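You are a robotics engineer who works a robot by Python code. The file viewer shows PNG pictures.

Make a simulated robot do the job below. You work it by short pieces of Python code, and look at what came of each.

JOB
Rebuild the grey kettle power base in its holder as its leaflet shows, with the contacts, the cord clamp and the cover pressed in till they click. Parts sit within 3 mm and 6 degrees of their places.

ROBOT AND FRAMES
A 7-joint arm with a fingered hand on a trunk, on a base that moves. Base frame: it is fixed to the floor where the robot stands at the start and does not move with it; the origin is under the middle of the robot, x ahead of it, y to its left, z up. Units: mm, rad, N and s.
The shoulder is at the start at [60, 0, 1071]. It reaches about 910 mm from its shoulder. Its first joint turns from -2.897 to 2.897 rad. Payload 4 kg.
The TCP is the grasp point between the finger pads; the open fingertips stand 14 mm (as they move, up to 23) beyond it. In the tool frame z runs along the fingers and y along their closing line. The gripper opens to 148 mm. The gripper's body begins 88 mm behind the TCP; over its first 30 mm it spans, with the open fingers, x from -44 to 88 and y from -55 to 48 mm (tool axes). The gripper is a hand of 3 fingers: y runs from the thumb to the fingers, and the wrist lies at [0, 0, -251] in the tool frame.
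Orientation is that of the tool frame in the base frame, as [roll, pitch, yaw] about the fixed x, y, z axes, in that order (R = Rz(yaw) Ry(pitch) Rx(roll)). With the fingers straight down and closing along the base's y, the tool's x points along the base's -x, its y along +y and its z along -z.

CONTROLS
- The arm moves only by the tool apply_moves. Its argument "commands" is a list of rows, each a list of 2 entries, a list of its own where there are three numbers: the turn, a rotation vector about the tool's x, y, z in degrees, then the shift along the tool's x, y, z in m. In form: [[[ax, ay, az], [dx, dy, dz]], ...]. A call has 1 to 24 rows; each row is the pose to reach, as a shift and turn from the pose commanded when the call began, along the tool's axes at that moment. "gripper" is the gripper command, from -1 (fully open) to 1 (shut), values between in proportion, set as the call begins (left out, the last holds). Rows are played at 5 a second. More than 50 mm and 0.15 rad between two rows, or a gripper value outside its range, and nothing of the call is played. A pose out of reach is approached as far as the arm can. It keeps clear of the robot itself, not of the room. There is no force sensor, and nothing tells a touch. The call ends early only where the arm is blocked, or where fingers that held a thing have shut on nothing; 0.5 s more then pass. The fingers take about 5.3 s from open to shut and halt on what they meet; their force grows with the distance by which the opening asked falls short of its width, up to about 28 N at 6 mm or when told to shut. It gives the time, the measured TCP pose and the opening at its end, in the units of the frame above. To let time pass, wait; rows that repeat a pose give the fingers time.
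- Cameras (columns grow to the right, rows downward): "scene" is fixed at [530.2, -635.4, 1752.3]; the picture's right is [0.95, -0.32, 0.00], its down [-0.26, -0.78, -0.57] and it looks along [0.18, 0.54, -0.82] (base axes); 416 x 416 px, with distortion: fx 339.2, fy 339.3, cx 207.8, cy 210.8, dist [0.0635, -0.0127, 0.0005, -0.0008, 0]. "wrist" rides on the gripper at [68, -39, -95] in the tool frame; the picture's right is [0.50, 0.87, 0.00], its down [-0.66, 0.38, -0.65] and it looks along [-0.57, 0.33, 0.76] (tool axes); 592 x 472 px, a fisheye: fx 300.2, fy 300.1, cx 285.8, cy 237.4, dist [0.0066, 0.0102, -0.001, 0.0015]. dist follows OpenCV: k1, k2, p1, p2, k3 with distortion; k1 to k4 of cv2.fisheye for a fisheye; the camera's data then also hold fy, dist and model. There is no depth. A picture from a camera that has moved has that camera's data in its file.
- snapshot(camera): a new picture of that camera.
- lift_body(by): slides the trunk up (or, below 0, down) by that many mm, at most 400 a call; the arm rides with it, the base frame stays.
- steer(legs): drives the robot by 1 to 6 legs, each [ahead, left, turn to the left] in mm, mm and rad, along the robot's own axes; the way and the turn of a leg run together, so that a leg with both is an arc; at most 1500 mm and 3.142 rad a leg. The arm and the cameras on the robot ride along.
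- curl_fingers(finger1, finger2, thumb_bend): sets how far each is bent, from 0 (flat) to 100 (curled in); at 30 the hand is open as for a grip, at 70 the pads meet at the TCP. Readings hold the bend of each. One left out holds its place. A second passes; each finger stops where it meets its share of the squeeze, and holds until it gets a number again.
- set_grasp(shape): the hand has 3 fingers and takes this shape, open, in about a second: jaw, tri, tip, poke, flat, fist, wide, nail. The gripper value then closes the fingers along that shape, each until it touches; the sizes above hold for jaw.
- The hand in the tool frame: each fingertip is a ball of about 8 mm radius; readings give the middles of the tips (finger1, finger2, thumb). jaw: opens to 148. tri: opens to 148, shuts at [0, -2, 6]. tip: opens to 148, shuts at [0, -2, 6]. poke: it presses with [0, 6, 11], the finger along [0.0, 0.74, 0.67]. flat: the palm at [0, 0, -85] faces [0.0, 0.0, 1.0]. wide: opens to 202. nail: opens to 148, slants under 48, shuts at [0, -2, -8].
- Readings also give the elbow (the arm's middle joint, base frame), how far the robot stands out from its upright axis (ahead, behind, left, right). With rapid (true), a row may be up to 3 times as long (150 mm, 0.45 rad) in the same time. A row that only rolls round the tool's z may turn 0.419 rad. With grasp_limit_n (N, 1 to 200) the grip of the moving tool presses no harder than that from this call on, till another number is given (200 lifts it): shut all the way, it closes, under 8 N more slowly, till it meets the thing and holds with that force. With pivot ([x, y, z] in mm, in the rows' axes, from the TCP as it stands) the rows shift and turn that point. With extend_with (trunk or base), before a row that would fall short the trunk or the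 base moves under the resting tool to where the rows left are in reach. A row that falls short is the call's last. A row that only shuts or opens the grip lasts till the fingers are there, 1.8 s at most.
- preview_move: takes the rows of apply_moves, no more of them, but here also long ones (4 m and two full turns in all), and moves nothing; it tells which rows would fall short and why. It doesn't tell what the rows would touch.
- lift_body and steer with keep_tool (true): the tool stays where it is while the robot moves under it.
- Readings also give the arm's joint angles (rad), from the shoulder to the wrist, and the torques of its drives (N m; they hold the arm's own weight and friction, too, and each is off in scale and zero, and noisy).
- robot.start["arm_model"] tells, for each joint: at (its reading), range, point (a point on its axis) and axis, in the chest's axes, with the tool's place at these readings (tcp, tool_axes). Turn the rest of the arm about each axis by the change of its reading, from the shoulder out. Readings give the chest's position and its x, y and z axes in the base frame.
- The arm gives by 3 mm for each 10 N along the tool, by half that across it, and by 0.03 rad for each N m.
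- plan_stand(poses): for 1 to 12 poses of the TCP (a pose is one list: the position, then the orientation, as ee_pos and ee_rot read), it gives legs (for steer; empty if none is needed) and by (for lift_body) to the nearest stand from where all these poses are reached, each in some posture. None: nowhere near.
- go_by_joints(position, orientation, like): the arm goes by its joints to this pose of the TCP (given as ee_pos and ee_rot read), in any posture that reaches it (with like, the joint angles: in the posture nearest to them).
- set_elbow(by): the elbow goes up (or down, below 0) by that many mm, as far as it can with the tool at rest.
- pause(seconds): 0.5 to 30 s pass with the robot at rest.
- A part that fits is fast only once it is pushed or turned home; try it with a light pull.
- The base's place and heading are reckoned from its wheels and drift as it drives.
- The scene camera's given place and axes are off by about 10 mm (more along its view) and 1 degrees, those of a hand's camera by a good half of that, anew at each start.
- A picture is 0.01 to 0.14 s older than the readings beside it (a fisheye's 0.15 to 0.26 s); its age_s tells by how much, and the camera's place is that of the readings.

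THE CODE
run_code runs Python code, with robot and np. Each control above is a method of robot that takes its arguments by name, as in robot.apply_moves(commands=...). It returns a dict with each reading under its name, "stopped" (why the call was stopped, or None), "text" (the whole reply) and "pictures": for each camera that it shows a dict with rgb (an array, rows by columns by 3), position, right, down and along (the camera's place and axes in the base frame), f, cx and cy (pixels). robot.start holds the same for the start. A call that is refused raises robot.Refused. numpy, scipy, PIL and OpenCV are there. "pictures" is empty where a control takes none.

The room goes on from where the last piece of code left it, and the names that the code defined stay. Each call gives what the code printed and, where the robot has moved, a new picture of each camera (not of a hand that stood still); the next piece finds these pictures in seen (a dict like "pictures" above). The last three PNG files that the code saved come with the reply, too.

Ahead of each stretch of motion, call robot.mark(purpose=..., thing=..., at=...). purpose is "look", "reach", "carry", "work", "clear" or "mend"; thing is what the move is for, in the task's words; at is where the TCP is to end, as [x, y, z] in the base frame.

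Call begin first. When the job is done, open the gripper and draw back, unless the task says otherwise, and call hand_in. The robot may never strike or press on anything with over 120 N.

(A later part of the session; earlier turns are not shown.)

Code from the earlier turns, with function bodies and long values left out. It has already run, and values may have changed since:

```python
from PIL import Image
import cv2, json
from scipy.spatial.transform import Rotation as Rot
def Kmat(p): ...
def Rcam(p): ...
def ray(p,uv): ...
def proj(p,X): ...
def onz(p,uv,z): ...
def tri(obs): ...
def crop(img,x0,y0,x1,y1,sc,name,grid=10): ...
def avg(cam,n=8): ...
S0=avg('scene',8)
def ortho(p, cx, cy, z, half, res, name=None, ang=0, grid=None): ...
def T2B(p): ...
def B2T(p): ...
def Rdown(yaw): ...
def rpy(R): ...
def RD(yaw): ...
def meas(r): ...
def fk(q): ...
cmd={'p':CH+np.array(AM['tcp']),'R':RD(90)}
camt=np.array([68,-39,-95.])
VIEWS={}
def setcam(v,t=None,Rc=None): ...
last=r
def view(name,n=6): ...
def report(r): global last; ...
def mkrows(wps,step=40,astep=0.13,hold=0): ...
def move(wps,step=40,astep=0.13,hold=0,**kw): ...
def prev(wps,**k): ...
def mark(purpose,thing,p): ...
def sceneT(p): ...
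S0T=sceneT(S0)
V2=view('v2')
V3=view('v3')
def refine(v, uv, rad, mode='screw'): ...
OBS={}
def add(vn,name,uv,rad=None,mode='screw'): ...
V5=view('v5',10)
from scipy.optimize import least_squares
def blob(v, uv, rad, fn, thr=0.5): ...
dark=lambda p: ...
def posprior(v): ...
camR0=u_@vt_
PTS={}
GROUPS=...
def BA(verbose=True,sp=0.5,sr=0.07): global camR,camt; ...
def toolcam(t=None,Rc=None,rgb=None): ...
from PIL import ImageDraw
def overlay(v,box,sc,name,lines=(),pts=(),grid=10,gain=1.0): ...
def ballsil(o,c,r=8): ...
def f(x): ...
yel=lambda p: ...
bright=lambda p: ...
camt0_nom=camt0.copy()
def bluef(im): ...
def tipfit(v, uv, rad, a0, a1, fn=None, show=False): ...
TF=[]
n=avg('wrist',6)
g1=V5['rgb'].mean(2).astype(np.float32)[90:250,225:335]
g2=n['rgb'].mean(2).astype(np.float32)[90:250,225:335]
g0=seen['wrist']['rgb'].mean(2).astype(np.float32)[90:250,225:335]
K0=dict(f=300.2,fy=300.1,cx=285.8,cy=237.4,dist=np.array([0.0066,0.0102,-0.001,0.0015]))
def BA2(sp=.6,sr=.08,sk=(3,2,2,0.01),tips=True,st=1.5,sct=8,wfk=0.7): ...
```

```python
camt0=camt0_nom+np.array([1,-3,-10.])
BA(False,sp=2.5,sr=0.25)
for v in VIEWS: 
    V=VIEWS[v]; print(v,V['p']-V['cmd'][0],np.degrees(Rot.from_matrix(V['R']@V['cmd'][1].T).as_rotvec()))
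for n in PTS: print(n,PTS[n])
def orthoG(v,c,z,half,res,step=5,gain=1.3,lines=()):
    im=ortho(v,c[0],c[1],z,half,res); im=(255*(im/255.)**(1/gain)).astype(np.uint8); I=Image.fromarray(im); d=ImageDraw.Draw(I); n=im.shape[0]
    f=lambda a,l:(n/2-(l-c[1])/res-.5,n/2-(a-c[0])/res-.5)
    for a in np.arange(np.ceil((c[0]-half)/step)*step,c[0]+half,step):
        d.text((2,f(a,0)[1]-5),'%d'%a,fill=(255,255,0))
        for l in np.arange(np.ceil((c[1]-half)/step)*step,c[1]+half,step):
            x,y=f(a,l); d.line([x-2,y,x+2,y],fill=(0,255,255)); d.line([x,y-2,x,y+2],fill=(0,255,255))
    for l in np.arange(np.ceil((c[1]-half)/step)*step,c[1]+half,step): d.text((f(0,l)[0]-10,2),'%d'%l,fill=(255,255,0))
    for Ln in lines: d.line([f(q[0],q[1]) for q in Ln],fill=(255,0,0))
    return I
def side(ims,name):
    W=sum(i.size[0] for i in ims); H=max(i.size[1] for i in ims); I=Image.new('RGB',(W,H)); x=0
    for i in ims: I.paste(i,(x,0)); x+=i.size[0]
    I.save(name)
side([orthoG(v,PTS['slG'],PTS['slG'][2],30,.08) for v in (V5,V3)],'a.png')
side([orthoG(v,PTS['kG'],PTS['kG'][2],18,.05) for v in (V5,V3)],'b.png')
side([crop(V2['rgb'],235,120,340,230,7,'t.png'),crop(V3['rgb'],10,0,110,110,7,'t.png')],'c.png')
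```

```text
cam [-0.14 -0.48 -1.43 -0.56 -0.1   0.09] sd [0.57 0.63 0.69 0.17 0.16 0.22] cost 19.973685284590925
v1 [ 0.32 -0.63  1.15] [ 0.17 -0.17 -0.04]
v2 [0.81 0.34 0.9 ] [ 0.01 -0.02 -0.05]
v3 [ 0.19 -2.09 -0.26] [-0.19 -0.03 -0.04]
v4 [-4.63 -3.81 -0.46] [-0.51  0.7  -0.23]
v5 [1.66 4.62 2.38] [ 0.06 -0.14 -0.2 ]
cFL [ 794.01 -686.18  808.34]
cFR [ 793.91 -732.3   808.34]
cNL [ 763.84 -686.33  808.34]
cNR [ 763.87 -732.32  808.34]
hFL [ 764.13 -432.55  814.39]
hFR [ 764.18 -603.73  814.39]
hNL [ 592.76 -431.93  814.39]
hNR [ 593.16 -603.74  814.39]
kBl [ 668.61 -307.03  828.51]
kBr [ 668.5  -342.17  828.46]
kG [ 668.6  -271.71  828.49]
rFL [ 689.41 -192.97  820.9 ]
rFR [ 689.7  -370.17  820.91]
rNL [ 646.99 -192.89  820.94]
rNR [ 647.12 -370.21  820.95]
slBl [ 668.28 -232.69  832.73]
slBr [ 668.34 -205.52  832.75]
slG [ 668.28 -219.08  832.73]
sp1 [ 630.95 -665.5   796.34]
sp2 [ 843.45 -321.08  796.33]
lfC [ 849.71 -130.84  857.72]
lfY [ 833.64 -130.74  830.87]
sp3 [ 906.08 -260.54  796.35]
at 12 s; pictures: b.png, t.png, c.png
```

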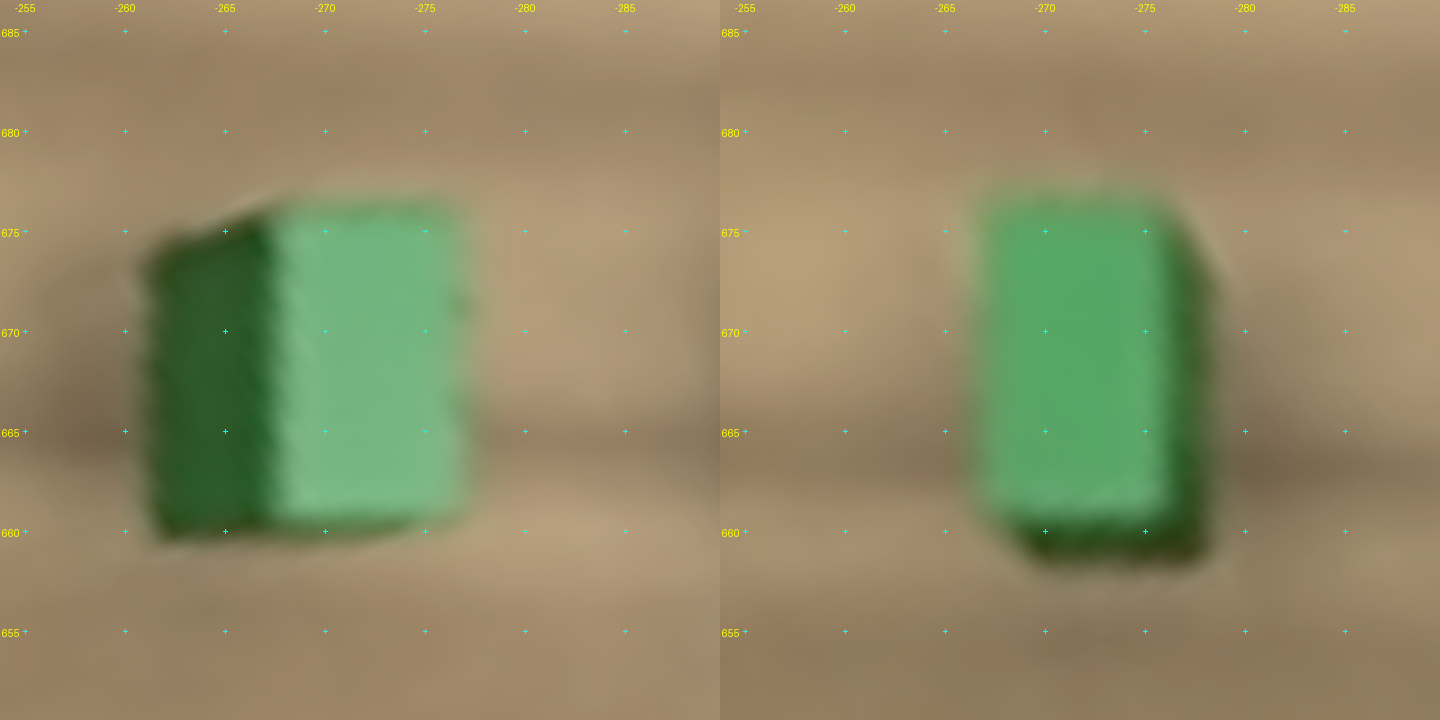

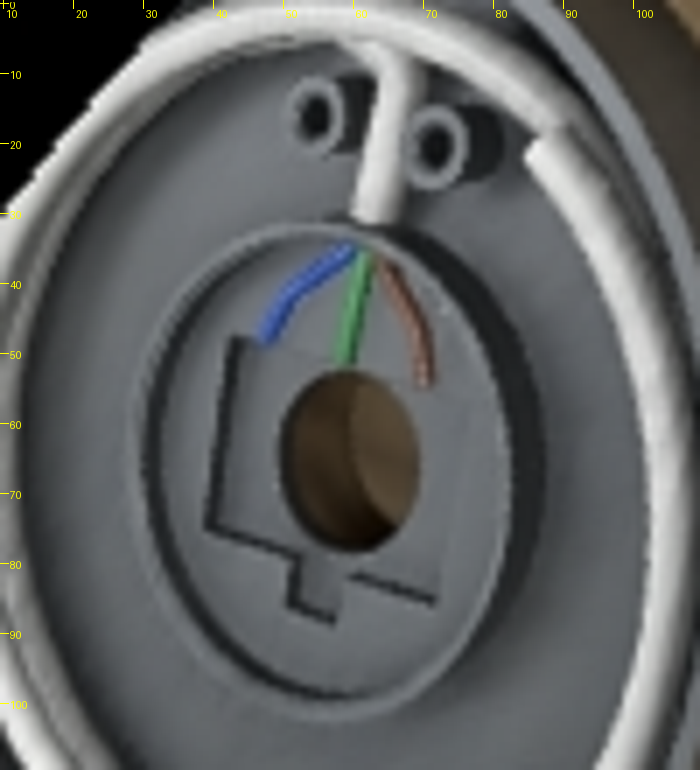

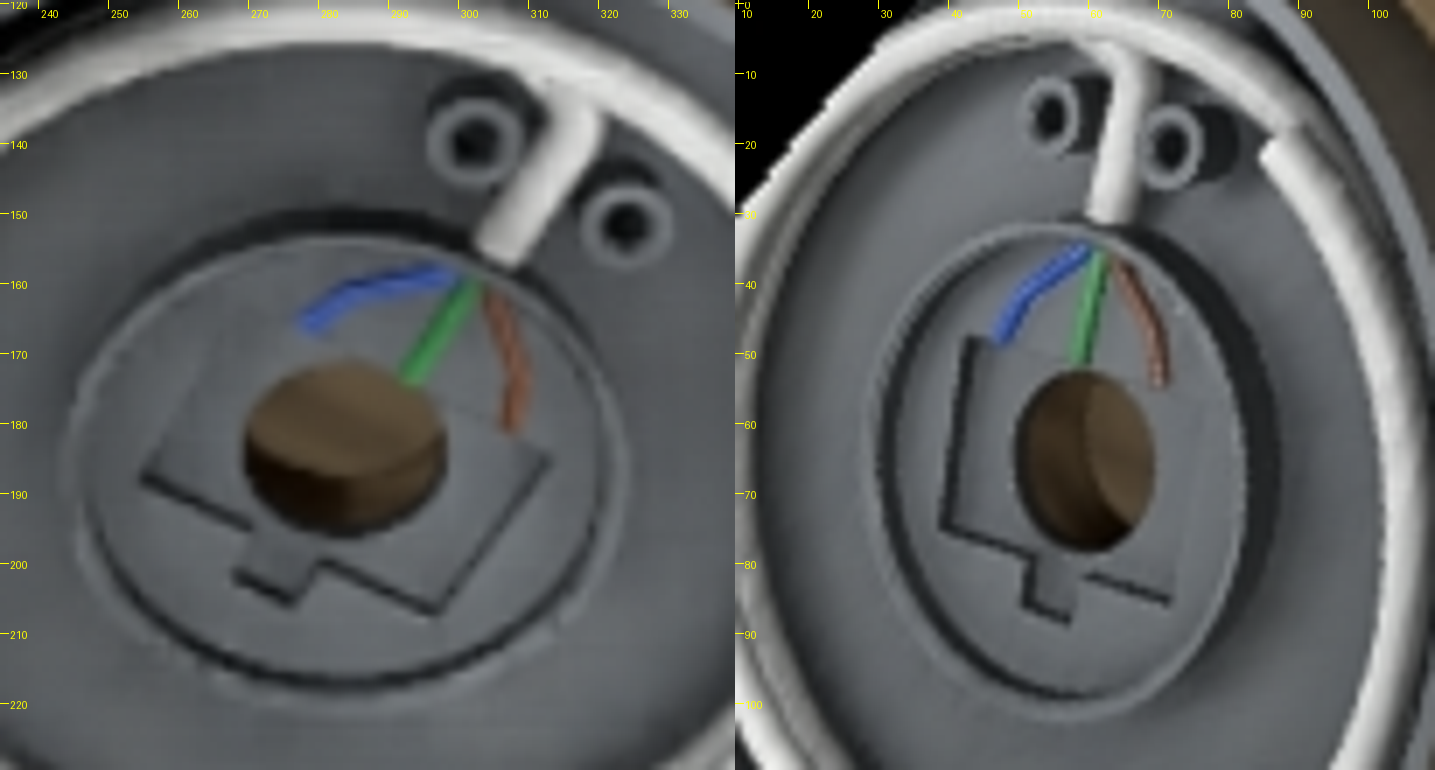

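```python
for vn,L,rad in [('v2',[('pR',(301.9,140.1)),('pL',(323.7,151.7))],4.5),('v3',[('pR',(54.5,16.2)),('pL',(71.6,20.5))],3.5)]:
    for n_,uv in L: OBS[(vn,n_)]=np.array(uv)
OBS[('v1','pR')]=np.array([350.6,189.2]); OBS[('v1','pL')]=np.array([360.1,194.6])
GROUPS.append(['pR','pL'])
BA(False,sp=2.5,sr=0.25); print(PTS['pR'],PTS['pL'])
for a,b in [((254.3,188.7),(38.3,75.0)),((296.9,207.7),(71.6,86.0)),((267.5,202.3),(50.3,86.2)),((276.3,206.8),(57.3,88.7))]: print(tri([(V2,a),(V3,b)]))
side([orthoG(v,PTS['slG'],PTS['slG'][2],30,.08) for v in (V5,V3)],'a.png')
for z,nm in ((823.5,'b.png'),(827,'c.png')):
    side([orthoG(v,[672,-518],z,46,.125,gain=1.2) for v in (V2,V3)],nm)
```

```text
cam [-0.13 -0.41 -1.45 -0.53 -0.1   0.1 ] sd [0.57 0.62 0.69 0.16 0.16 0.22] cost 21.142357166702872
[ 634.6  -527.62  825.68] [ 634.45 -508.57  825.68]
(array([ 691.85, -538.29,  822.24]), [0.062422958147471196, 0.06242295814733283])
(array([ 691.78, -497.61,  821.71]), [0.19759768850564702, 0.19759768850549136])
(array([ 698.99, -522.29,  821.72]), [0.015982960922407075, 0.015982960922522944])
(array([ 699.22, -513.55,  821.82]), [0.1560572646043291, 0.1560572646039548])
at 12 s; pictures: a.png, b.png, c.png
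```

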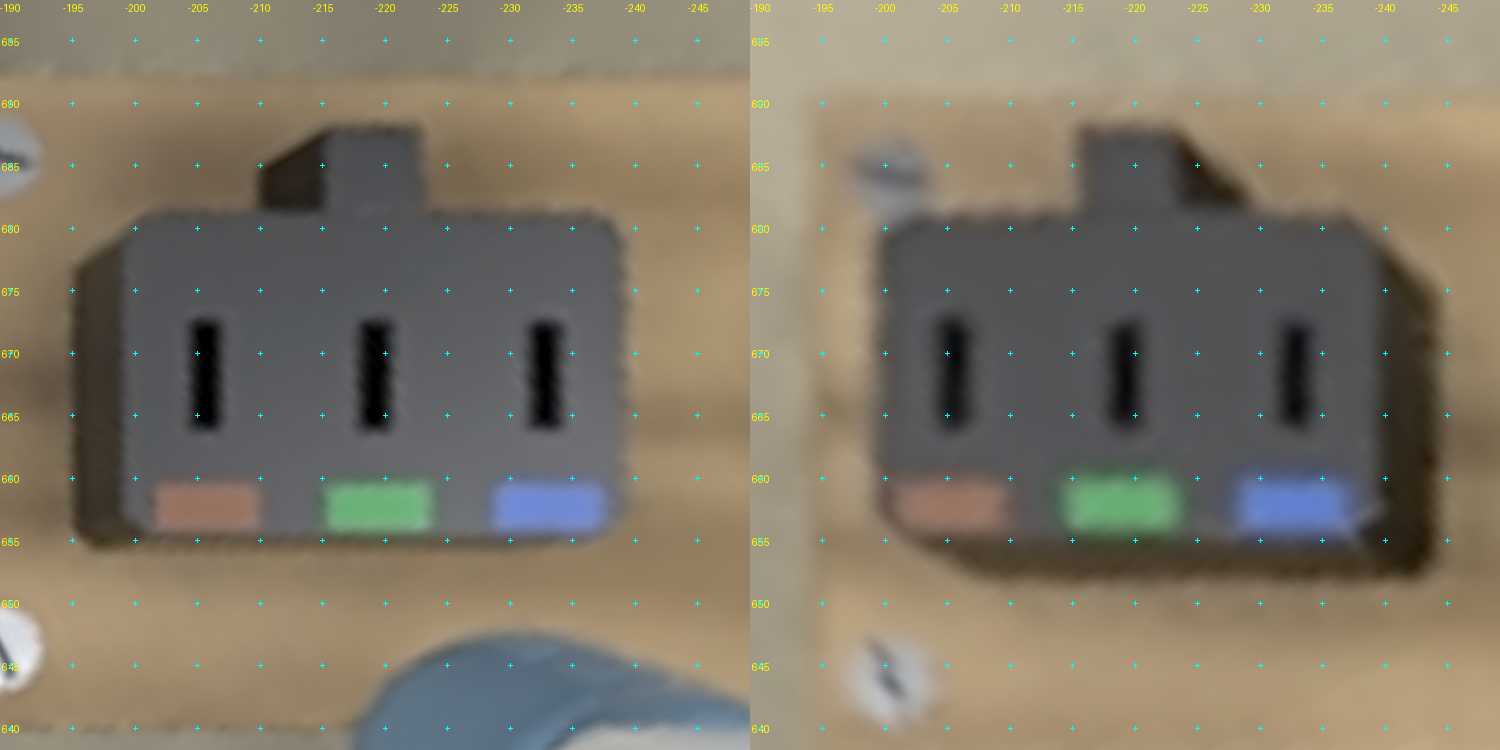

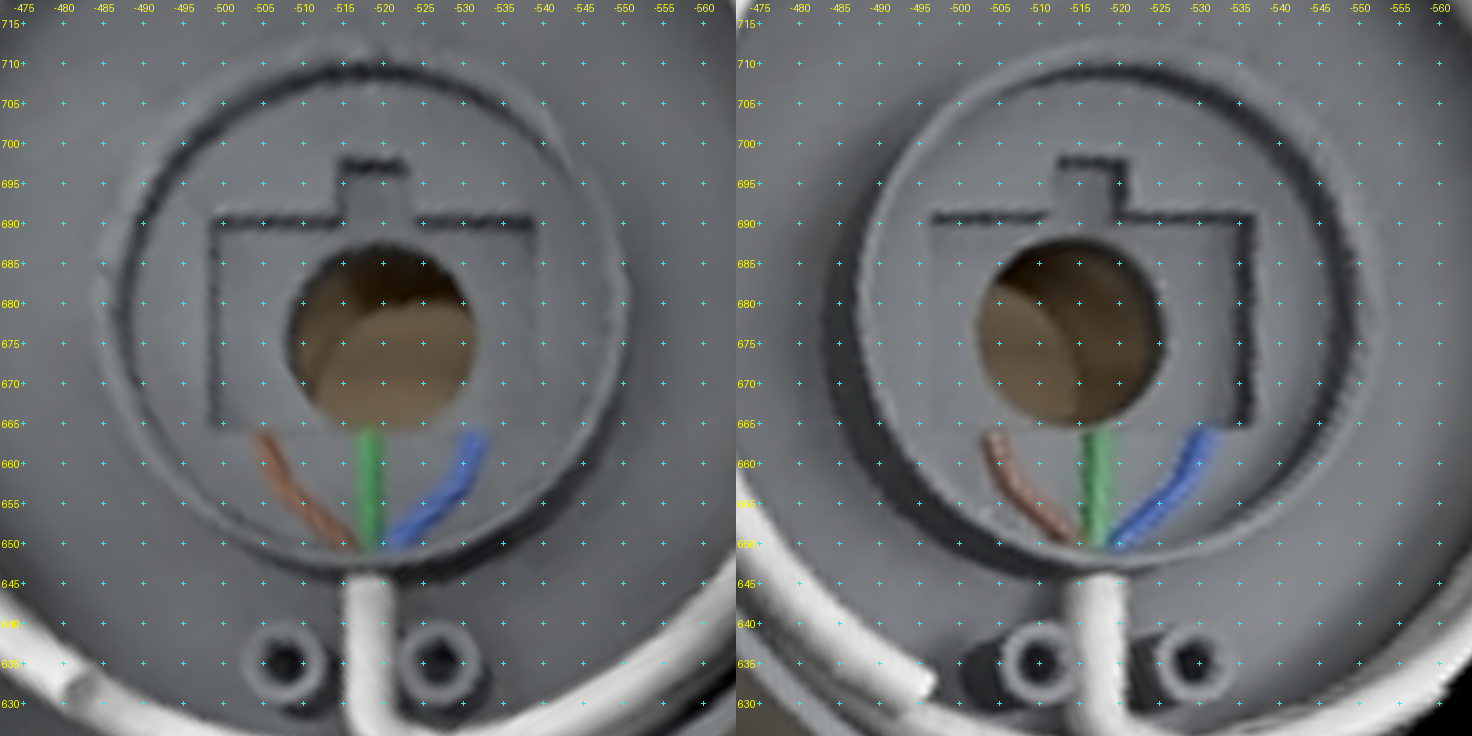

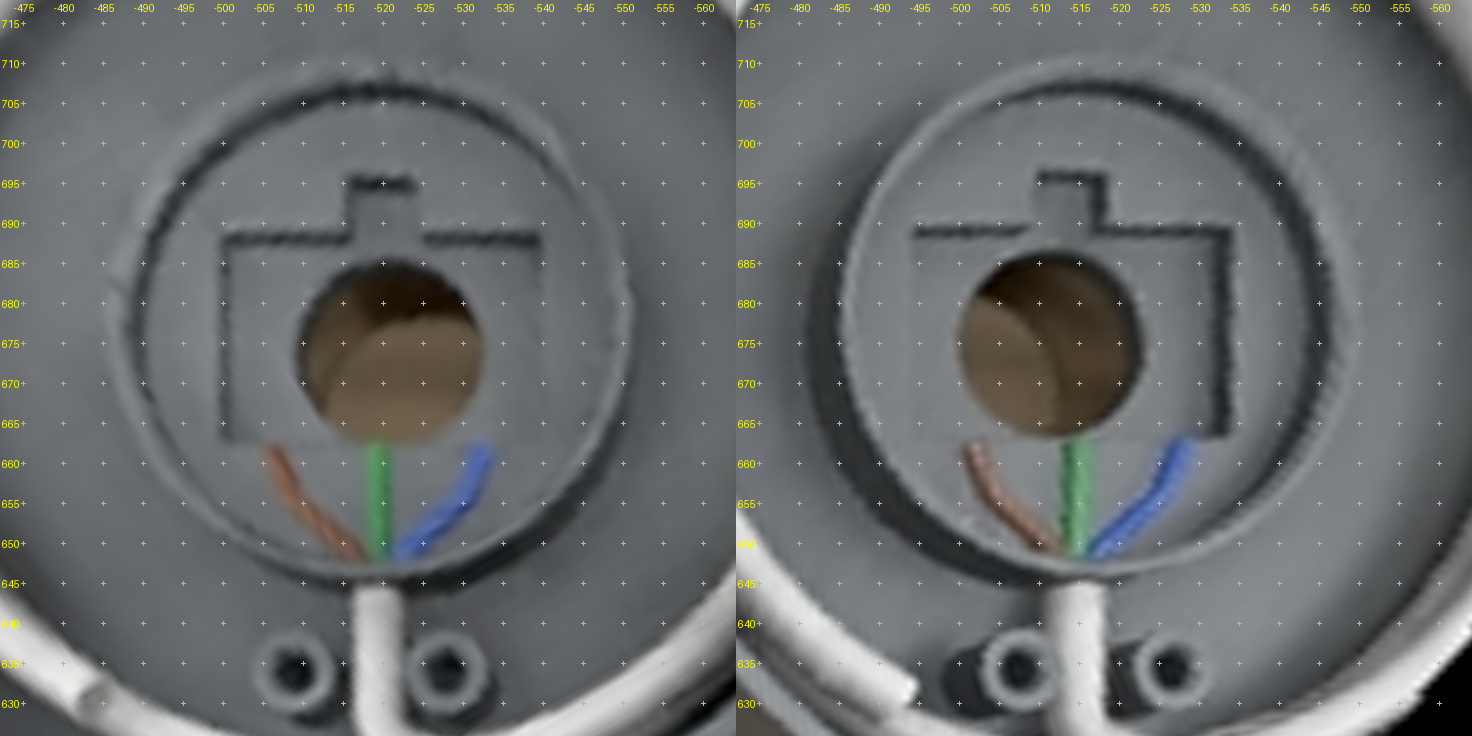

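```python
SCREWS=['hNR','hNL','hFR','hFL','rNR','rNL','rFR','rFL','cNR','cNL','cFR','cFL']
def autoadd(vn,names):
    v=VIEWS[vn]
    for n in names:
        uv=proj(v,PTS[n]); D=np.linalg.norm(PTS[n]-v['position']); rad=3.5/D*300
        try:
            if n in SCREWS: u=refine(v,refine(v,uv,rad*1.2),rad)
            elif n.startswith('sp'): u=refine(v,refine(v,uv,3,'dark'),1.8,'dark')
            else: u=blob(v,uv,4.5/D*300,dark)
        except Exception as e: print(n,'fail'); continue
        print(' ',n,u,u-uv); OBS[(vn,n)]=u
def guess(v,ref):
    p,R=posprior(v); pr,Rr=posprior(ref); v['p']=p+ref['p']-pr; v['R']=ref['R']@Rr.T@R; return setcam(v)
def gv(w): return 1-2*w/148
mark('reach','connector block',[680.7,-223.7,834])
move([([680.7,-223.7,852],None,15),([680.7,-223.7,841],None,8)],gripper=gv(63))
V6=guess(view('v6',10),V5)
autoadd('v6',['rNL','rNR','slG','slBr','slBl','sp2'])
overlay(V6,(120,100,440,370),4,'a.png',[ballsil(V6['position'],V6['p']+V6['R']@t) for t in V6['tips']],[PTS[n] for n in PTS],20)
```

```text
t 13.2 stopped None | cmd [ 680.7 -223.7  841. ] meas-cmd [0.77 0.48 0.5 ] fk-cmd [ 0.84 -0.75  0.92] chest [-1.3  1.8  0.6]
  rot err [ 0.11  0.09 -0.14] w 62.3 bend [53.0, 53.0, 53.0] tips [[33.5, 18.3, 7.1], [-34.6, 17.9, 6.2], [-0.3, -39.1, 6.2]]
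  q [-0.974, 0.709, -0.496, 1.794, 0.469, 0.756, 0.232] tau [-0.12, -14.08, -2.43, -4.17, 0.03, -0.06, -0.01]
  rNL [247.06 112.61] [ 0.71 -1.93]
  rNR [151.24 316.09] [-5.19  0.8 ]
  slG [260.92 190.26] [ 0.36 -2.07]
  slBr [275.21 167.33] [ 0.32 -2.17]
  slBl [248.27 211.3 ] [ 0.45 -1.95]
  sp2 [376.4  324.73] [-0.24 -0.56]
at 13 s; pictures: scene, wrist, a.png
```

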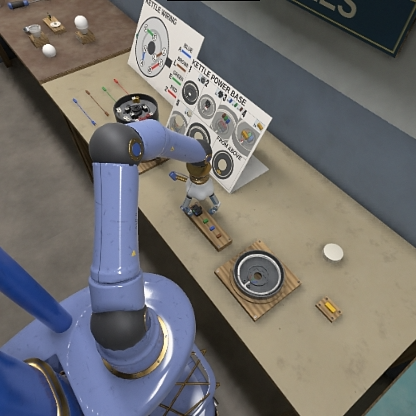

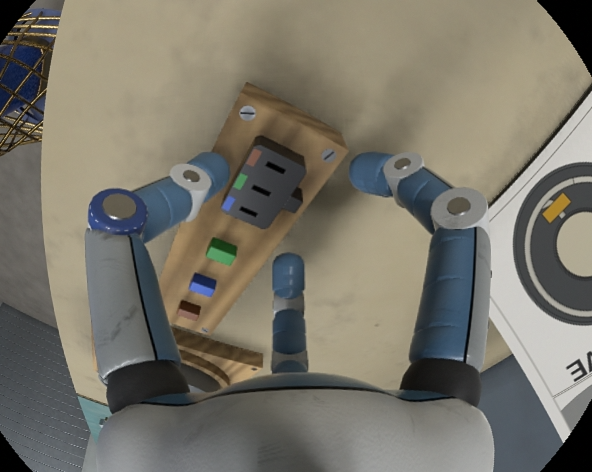

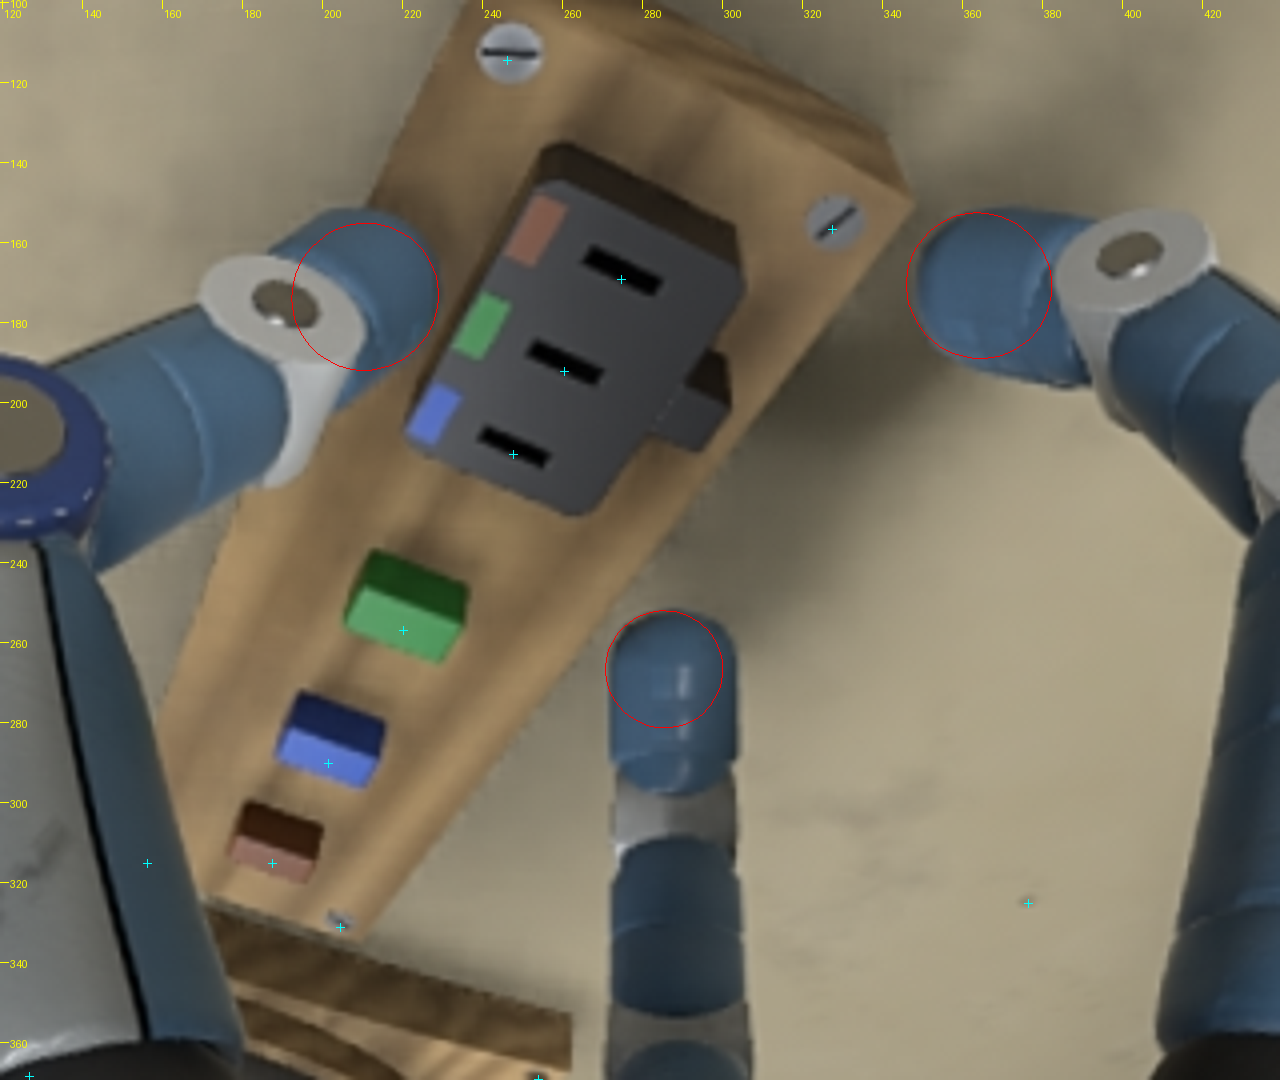

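```python
OBS.pop(('v6','rNR'))
autoadd('v6',['rFL','rFR','hFL'])
for v,i,uv,rad,a0,a1 in [(V6,0,(368,171),20,120,270),(V6,1,(287.6,267.5),16,180,360),(V6,2,(208,171),20,-120,35)]:
    c,a,sd=tipfit(v,uv,rad,a0,a1); X=v['tips'][i]; D=np.linalg.norm(X-camt); TF.append((X,c)); print(c,D*np.sin(a),sd)
def symm(X):
    r=np.hypot(X[0],X[1]); an=np.arctan2(X[1],X[0]); an=min([np.pi/6,5*np.pi/6,-np.pi/2],key=lambda b:abs(b-an)); return np.array([r*np.cos(an),r*np.sin(an),6.1])
TIPOBS=[(symm(X),c,1.0) for X,c in TF]
BA(False,sp=2.5,sr=0.25)
for X,c,_ in TIPOBS: print(c-proj(toolcam(),X),end=' ')
for v in VIEWS: 
    V=VIEWS[v]; print(v,V['p'],V['p']-V['cmd'][0],np.degrees(Rot.from_matrix(V['R']@V['cmd'][1].T).as_rotvec()))
print(PTS['slG'],PTS['rFL'],'block in tool',V6['R'].T@(PTS['slG']-V6['p']))
```

```text
rFL [328.38 155.14] [ 0.64 -1.83]
  rFR [203.69 333.58] [-1.02  2.18]
  hFL [255.59 370.73] [1.5  1.24]
[368.56 172.28] 9.092326222985903 0.4335119445673023
[287.91 268.17] 9.040300622178366 0.33794784525654004
[206.39 175.09] 10.295024725618848 0.6478910526558077
cam [-0.72 -0.16 -0.81 -0.58  0.12  0.21] sd [0.45 0.51 0.53 0.15 0.15 0.17] cost 53.417307824944686
[ 1.48 -0.99] [ 0.   -0.35] [-1.39 -0.75] [0.09 1.54] [-0.34 -1.25] [1.72 0.87] [ 2.8  -1.39] [-1.01  0.26] [-3.87  1.3 ] v1 [ 547.21 -690.99 1099.91] [ 0.34 -0.42  1.41] [ 0.13 -0.17 -0.01]
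v2 [ 635.16 -539.54  925.96] [0.16 0.46 0.96] [-0.06 -0.06 -0.04]
v3 [ 650.1  -308.27  949.57] [ 0.1  -3.27 -0.43] [-0.19 -0.02  0.01]
v4 [ 760.35  -94.86 1068.91] [-4.67 -6.25 -1.19] [-0.52  0.71 -0.25]
v5 [ 681.16 -209.95  874.47] [1.16 3.05 2.47] [-0.11  0.13 -0.14]
v6 [ 682.71 -221.51  842.21] [2.01 2.19 1.21] [ 0.64 -0.33 -0.16]
[ 667.64 -220.53  832.53] [ 688.79 -194.54  820.9 ] block in tool [  0.83 -15.13   9.61]
at 13 s; pictures: none, as the robot has not moved
```

```python
OBS[('v6','rFR')]=np.array([204.3,329.3]); OBS.pop(('v6','hFL'))
OBS[('v5','rNR')]=np.array([165.3,291.5])
def tipfit(v,uv,rad,a0,a1):
    im=v['rgb'].astype(np.float32); tc=toolcam()
    for it in range(2):
        pts=[]
        for a in np.radians(np.linspace(a0,a1,30)):
            rr=np.arange(rad-4,rad+4,0.1); x=(uv[0]+rr*np.cos(a)).astype(np.float32); y=(uv[1]+rr*np.sin(a)).astype(np.float32)
            pr=cv2.remap(im,x[None],y[None],cv2.INTER_CUBIC); pr=cv2.GaussianBlur(pr,(0,0),5)[0]
            g=np.linalg.norm(np.gradient(pr,axis=0),axis=1); i=np.argmax(g[5:-5])+5; pts.append((x[i],y[i]))
        d=ray(tc,np.array(pts))
        s=least_squares(lambda x:(np.arccos(d@ray(tc,x[:2]))-x[2])*300,[uv[0],uv[1],rad/300],loss='soft_l1',f_scale=.3); uv=s.x[:2]; rad=s.x[2]*300
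    return s.x[:2],s.x[2],np.std(s.fun)
TF=[]
for v,i,uv,rad,a0,a1 in [(V5,0,(378,168),20.5,110,275),(V5,1,(288.8,273),16,180,360),(V5,2,(198,168),20.5,-130,45),(V3,0,(453.5,135),20,160,330),(V3,1,(288.4,311.5),13.5,180,360),(V2,2,(122.5,135),20,-140,25),(V6,0,(368,171),20,110,275),(V6,1,(287.6,267.5),16,180,360),(V6,2,(208,171.5),20,-130,45)]:
    c,a,sd=tipfit(v,uv,rad,a0,a1); X=v['tips'][i]; D=np.linalg.norm(X-camt); TF.append((X,c)); print(c,round(D*np.sin(a),2),round(sd,2))
TIPOBS=[(symm(X),c,1.0) for X,c in TF]
BA(False,sp=2.5,sr=0.25)
for X,c,_ in TIPOBS: print(c-proj(toolcam(),X),end=' ')
print()
def showv(*vs):
    for v in vs or VIEWS: 
        V=VIEWS[v]; print(v,V['p'],'p-cmd',V['p']-V['cmd'][0],'p-fk',V['p']-posprior(V)[0],'rot-cmd',np.degrees(Rot.from_matrix(V['R']@V['cmd'][1].T).as_rotvec()))
showv()
print(PTS['slG'],PTS['rFL'],'block in tool',V6['R'].T@(PTS['slG']-V6['p']))
```

```text
[377.57 168.13] 8.83 0.21
[288.88 273.16] 8.94 0.33
[198.08 168.24] 9.1 0.43
[454.13 135.59] 9.07 0.29
[288.3  312.05] 9.06 0.27
[122.33 136.15] 9.1 0.24
[368.44 172.12] 8.96 0.37
[287.91 268.08] 8.95 0.34
[207.88 172.8 ] 9.26 1.04
cam [-0.26  0.08 -0.58 -0.5  -0.18  0.18] sd [0.43 0.49 0.51 0.14 0.14 0.17] cost 33.095164941722
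[ 1.63 -0.85] [0.1  0.12] [-1.42 -0.35] [-0.4   1.35] [-0.22 -0.66] [1.63 1.42] [ 2.63 -1.44] [-0.9   0.65] [-2.33 -0.52] 
v1 [ 546.79 -690.94 1099.23] p-cmd [-0.08 -0.37  0.73] p-fk [ 0.29 -0.35  0.81] rot-cmd [ 0.21 -0.09 -0.04]
v2 [ 635.1  -539.83  925.95] p-cmd [0.1  0.17 0.95] p-fk [0.5  0.51 0.23] rot-cmd [-0.03 -0.02 -0.09]
v3 [ 650.01 -308.35  949.42] p-cmd [ 0.01 -3.35 -0.58] p-fk [ 0.27 -1.9  -0.72] rot-cmd [-0.19  0.01 -0.05]
v4 [ 759.87  -94.64 1068.83] p-cmd [-5.14 -6.03 -1.26] p-fk [-6.7  -6.06 -1.97] rot-cmd [-0.52  0.72 -0.23]
v5 [ 681.43 -210.02  874.67] p-cmd [1.43 2.98 2.67] p-fk [1.44 3.6  0.44] rot-cmd [ 0.13 -0.11 -0.18]
v6 [ 683.17 -221.1   842.9 ] p-cmd [2.47 2.6  1.9 ] p-fk [1.65 2.98 1.11] rot-cmd [-0.12  0.03  0.03]
[ 668.23 -220.82  832.67] [ 689.34 -194.77  820.76] block in tool [  0.3  -14.94  10.24]
at 13 s; pictures: none, as the robot has not moved
```

```python
S6=sceneT(avg('scene',8))
sobs={}
for n_,uv,rd in [('hNL',(217.3,270.7),1.4),('hFL',(259.3,241),1.3),('hFR',(298,281.3),1.3),('hNR',(254.8,316.3),1.5),('rNR',(218,246.2),1.3),('rFR',(229,238.8),1.2),('cNL',(319,304.4),1.4),('cFL',(326.3,298.4),1.4),('cFR',(339,311.2),1.4),('cNR',(331.8,317.4),1.4)]:
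    u=refine(S0T,uv,rd,'screw' if n_ in('hNL','hNR','rNR') else 'dark'); sobs[n_]=u if np.linalg.norm(u-uv)<.5 else np.array(uv)
sobs['sp1']=refine(S0T,(279.3,328.2),1,'dark'); sobs['sp2']=refine(S0T,(254,209),0.8,'dark')
sobs['lfC']=blob(S0T,(221.8,164.2),8,bright); sobs['lfY']=blob(S0T,(218.3,171.5),3.5,bright)
Rs0=Rcam(sceneT(S0)); ps0=sceneT(S0)['position']
def scn(x,base=S0T):
    q=dict(base); M=Rot.from_rotvec(np.radians(x[3:])).as_matrix()@Rs0; q['position']=ps0+x[:3]; q['right'],q['down'],q['along']=M.T; return q
s=least_squares(lambda x:np.r_[np.concatenate([(proj(scn(x),PTS[n])-u)/.2 for n,u in sobs.items()]),x[:3]/15,x[3:]/1],np.zeros(6),loss='soft_l1'); XS=s.x; print(XS,s.fun[:-6]*.2)
S6=scn(XS,S6)
ls=[]
for (X,c) in TF[-3:]:
    d=ray(V6,c); D=np.linalg.norm(X-camt)
    for k in (0.92,1.0,1.08): ls.append(V6['position']+d*D*k)
overlay(S6,(175,195,220,225),28,'a.png',[ballsil(S6['position'],p,9) for p in ls[1::3]],ls+[PTS[n] for n in PTS],5,1.3)
crop(128+2*(S6['rgb']-S0['rgb']),175,195,220,225,28,'b.png',5)
```

```text
[ 2.18  4.53  8.08 -0.07  0.11 -0.42] [-0.51  0.22 -0.09  0.17 -0.01 -0.1   0.08 -0.19  0.38 -0.22 -0.15  0.13  0.02  0.16 -0.05 -0.2   0.25 -0.3  -0.07  0.27  0.02  0.02 -0.12  0.35  0.    0.01
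  0.5  -0.8 ]
at 13 s; pictures: a.png, b.png
```

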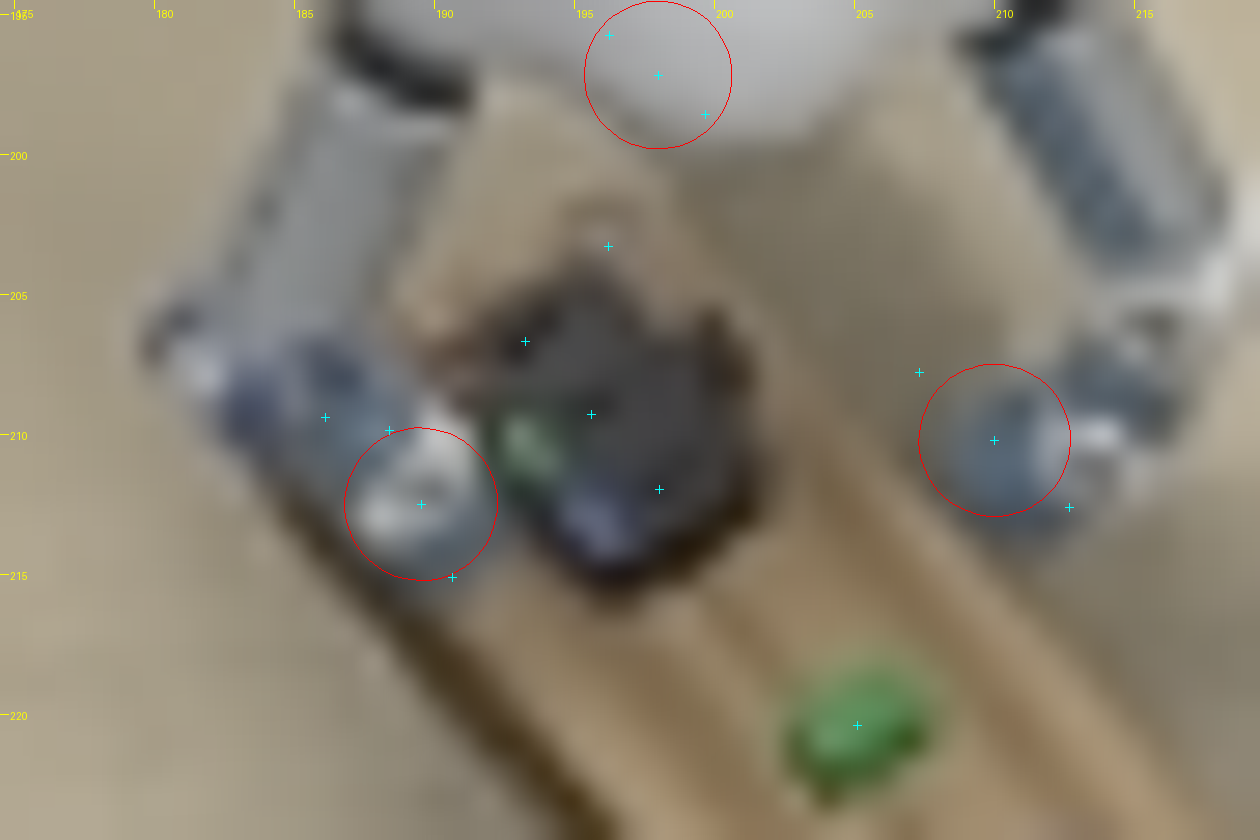

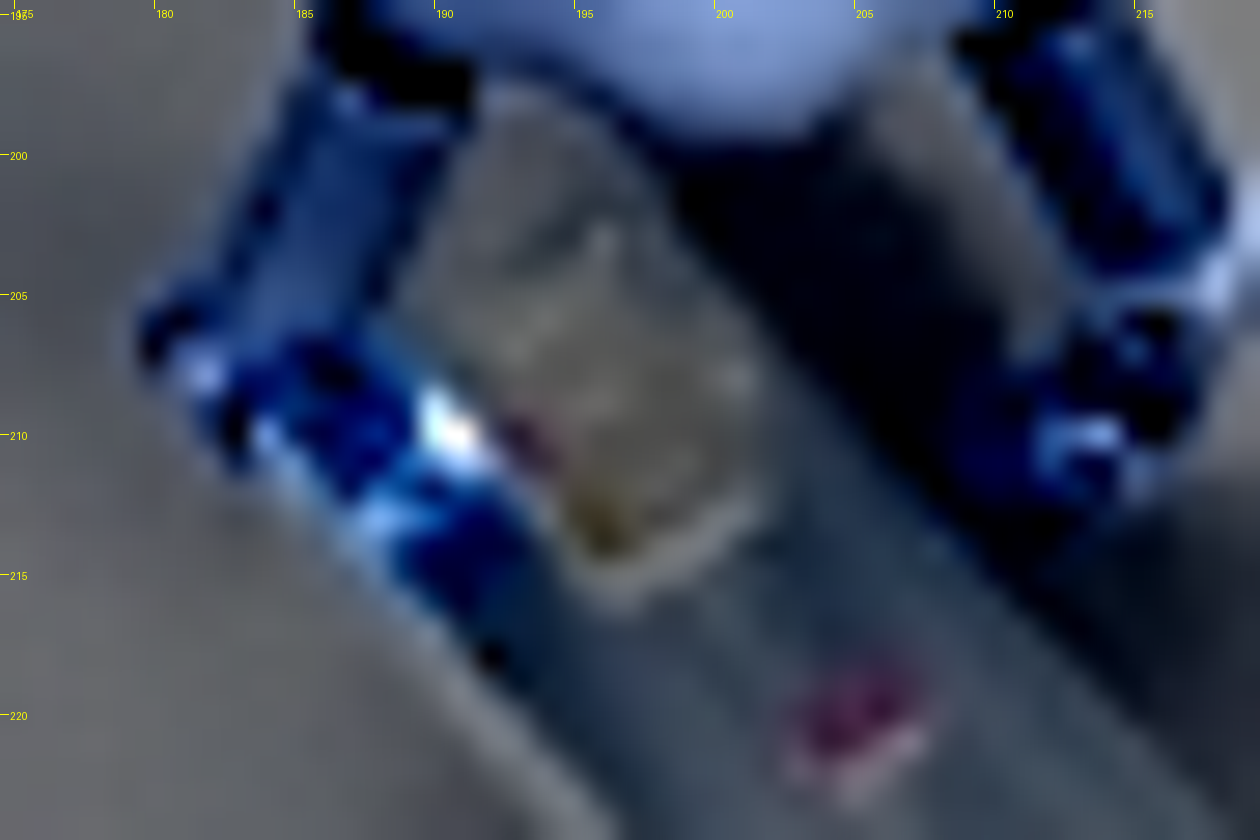

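```python
def symm(X,dr=2.0):
    r=np.hypot(X[0],X[1])+dr; an=np.arctan2(X[1],X[0]); an=min([np.pi/6,5*np.pi/6,-np.pi/2],key=lambda b:abs(b-an)); return np.array([r*np.cos(an),r*np.sin(an),6.1])
camt0=camt0_nom+np.array([3,-4,-14.])
for dr in (1.2,3.0,2.0):
    TIPOBS=[(symm(X,dr),c,1.0) for X,c in TF]
    BA(False,sp=2.0,sr=0.25); print(dr,camt)
    for X,c,_ in TIPOBS: print(c-proj(toolcam(),X),end=' ')
    print()
showv()
print(PTS['slG'],PTS['rFL'],'block in tool',V6['R'].T@(PTS['slG']-V6['p']),'rack',V6['R'].T@(PTS['rFL']-V6['p']))
```

```text
cam [-0.87  0.23  1.25 -0.5  -0.19  0.18] sd [0.41 0.45 0.46 0.14 0.14 0.15] cost 26.133435373498493
1.2 [  70.13  -42.77 -107.75]
[ 0.86 -0.59] [ 0.07 -0.32] [-0.77 -0.11] [0.32 0.95] [-0.26 -0.32] [0.78 1.01] [ 1.67 -1.09] [-0.94  0.08] [-1.49 -0.19] 
cam [ 1.19 -1.03 -1.91 -0.52 -0.22  0.18] sd [0.41 0.44 0.47 0.14 0.14 0.15] cost 19.48946114700941
3.0 [  72.19  -44.03 -110.91]
[-0.2  -0.16] [ 0.08 -0.93] [0.29 0.26] [1.34 0.46] [-0.26  0.18] [-0.23  0.47] [ 0.33 -0.53] [-0.92 -0.71] [-0.14  0.32] 
cam [ 0.04 -0.33 -0.12 -0.51 -0.21  0.18] sd [0.41 0.44 0.45 0.14 0.14 0.15] cost 21.63807455308018
2.0 [  71.04  -43.33 -109.12]
[ 0.35 -0.39] [ 0.06 -0.61] [-0.29  0.06] [0.73 0.73] [-0.27 -0.11] [0.34 0.78] [ 1.03 -0.84] [-0.94 -0.29] [-0.87  0.05] 
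v1 [ 546.51 -691.13 1099.29] p-cmd [-0.37 -0.56  0.79] p-fk [ 0.01 -0.54  0.87] rot-cmd [ 0.22 -0.09 -0.03]
v2 [ 635.17 -539.5   925.64] p-cmd [0.17 0.5  0.64] p-fk [ 0.57  0.83 -0.09] rot-cmd [-0.02 -0.01 -0.09]
v3 [ 650.17 -307.26  949.36] p-cmd [ 0.17 -2.26 -0.64] p-fk [ 0.42 -0.81 -0.78] rot-cmd [-0.18  0.03 -0.04]
v4 [ 761.8   -92.06 1070.08] p-cmd [-3.22 -3.45 -0.02] p-fk [-4.78 -3.47 -0.72] rot-cmd [-0.58  0.76 -0.26]
v5 [ 680.95 -211.56  874.32] p-cmd [0.95 1.44 2.32] p-fk [0.97 2.06 0.09] rot-cmd [ 0.15 -0.11 -0.18]
v6 [ 682.7  -222.7   842.42] p-cmd [2.   1.   1.42] p-fk [1.18 1.38 0.63] rot-cmd [-0.1   0.03  0.03]
[ 666.49 -220.46  835.28] [ 687.68 -194.3   823.33] block in tool [  2.25 -16.21   7.14] rack [28.43  5.   19.03]
at 13 s; pictures: none, as the robot has not moved
```

```python
TIPOBS=[(symm(X,2.5),c,1.0) for X,c in TF]
BA(False,sp=2.0,sr=0.25)
b=V6['R'].T@(PTS['slG']-V6['p']); print(b)
tg=cmd['p']+np.array([b[1]+14.1,b[0],-2.8]); print(tg)
move([(tg,None,2.5)])
V7=guess(view('v7',8),V6)
autoadd('v7',['rNL','rFL','slG','slBr','slBl','sp2'])
def pnp(vn,sp=2.0,sr=0.15,ref=None,quiet=False):
    v=VIEWS[vn]; p0,R0=v['p'].copy(),v['R'].copy(); ns=[n for (w,n) in OBS if w==vn]; P=np.array([PTS[n] for n in ns]); U=np.array([OBS[(vn,n)] for n in ns])
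    def f(x):
        v['p']=p0+x[:3]; v['R']=Rot.from_rotvec(np.radians(x[3:])).as_matrix()@R0; setcam(v)
        return np.r_[((proj(v,P)-U)/.2).ravel(),x[:3]/sp,x[3:]/sr]
    s=least_squares(f,np.zeros(6),loss='soft_l1'); r=f(s.x)
    if not quiet: print('res',dict(zip(ns,np.abs(r[:-6].reshape(-1,2)*.2).max(1).round(2))))
    showv(vn)
pnp('v7'); print('block in tool',V7['R'].T@(PTS['slG']-V7['p']))
```

```text
cam [ 0.61 -0.68 -1.01 -0.51 -0.21  0.18] sd [0.41 0.44 0.46 0.14 0.14 0.15] cost 20.071722849300944
[  2.73 -16.52   6.39]
[ 678.28 -220.97  838.2 ]
t 13.8 stopped None | cmd [ 678.28 -220.97  838.2 ] meas-cmd [0.43 0.55 1.1 ] fk-cmd [ 0.14 -0.19  0.64] chest [-1.27  1.89  0.6 ]
  rot err [ 0.11 -0.15  0.03] w 62.3 bend [53.0, 53.0, 53.0] tips [[33.5, 18.3, 7.1], [-34.6, 17.9, 6.2], [-0.3, -39.1, 6.2]]
  q [-0.981, 0.714, -0.492, 1.796, 0.471, 0.75, 0.239] tau [-0.39, -14.24, -2.4, -4.01, -0.1, 0.14, 0.04]
  rNL [248.68 122.44] [-0.78 -0.97]
  rFL [329.99 164.69] [-0.64 -1.22]
  slG [262.53 200.04] [-0.74 -1.23]
  slBr [276.96 177.68] [-0.82 -1.27]
  slBl [249.77 220.51] [-0.64 -1.12]
  sp2 [376.45 328.72] [ 0.04 -0.28]
res {'rNL': np.float64(0.14), 'rFL': np.float64(0.08), 'slG': np.float64(0.05), 'slBr': np.float64(0.03), 'slBl': np.float64(0.02), 'sp2': np.float64(0.04)}
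v7 [ 680.09 -220.12  839.82] p-cmd [1.81 0.85 1.62] p-fk [1.58 0.81 0.84] rot-cmd [-0.08 -0.01  0.08]
block in tool [ -0.19 -14.01   3.91]
at 14 s; pictures: scene, wrist
```

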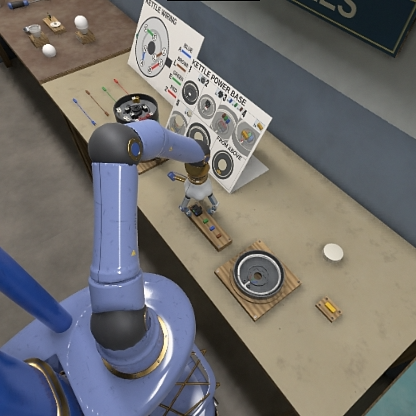

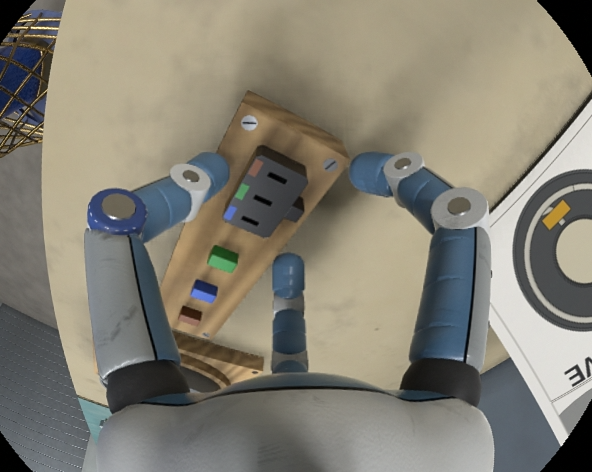

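```python
move([(cmd['p']+[0,0,-0.5],None)],hold=9,gripper=1,grasp_limit_n=14)
V8=guess(view('v8',8),V7)
crop(V8['rgb'],170,100,370,290,6,'a.png',10)
print(last['text'])
```

```text
t 18.3 stopped None | cmd [ 678.28 -220.97  837.7 ] meas-cmd [0.71 0.46 1.3 ] fk-cmd [ 0.26 -0.15  0.92] chest [-1.21  1.77  0.6 ]
  rot err [-0.   -0.03 -0.08] w 28.2 bend [69.0, 68.0, 57.0] tips [[9.2, 5.1, 4.2], [-10.3, 6.2, 6.6], [-0.3, -32.3, 6.7]]
  q [-0.979, 0.714, -0.49, 1.796, 0.471, 0.749, 0.237] tau [-0.57, -13.53, -1.52, -4.14, 0.17, 0.19, 0.0]
time_s: 18.3
ee_pos: [713.9, 2.6, 839.0]
ee_rot: [3.141, 0.0, 1.887]
grip_width: 28.2
shape: jaw
bend: [69.0, 68.0, 57.0]
fingertips: [[9.2, 5.1, 4.2], [-10.3, 6.2, 6.6], [-0.3, -32.3, 6.7]]
joint angles: [-0.979, 0.714, -0.49, 1.796, 0.471, 0.749, 0.237]
joint torques: [-0.57, -13.53, -1.52, -4.14, 0.17, 0.19, 0.0]
elbow: [513.7, -139.6, 1303.7]
joints allow a turn about the tool's z of: [3.142, -4.363]
trunk travel left (down, up): [-506.0, 84.0]
robot x, y, heading: [373.6, -391.4, 0.322]
stands out: [497.0, 289.0, 362.0, 291.0]
chest position: [373.7, -390.1, 1070.9]
chest axes: [[0.9502, 0.3117, -0.0001], [-0.3117, 0.9502, -0.0001], [0.0, 0.0001, 1.0]]
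at 18 s; pictures: scene, wrist, a.png
```

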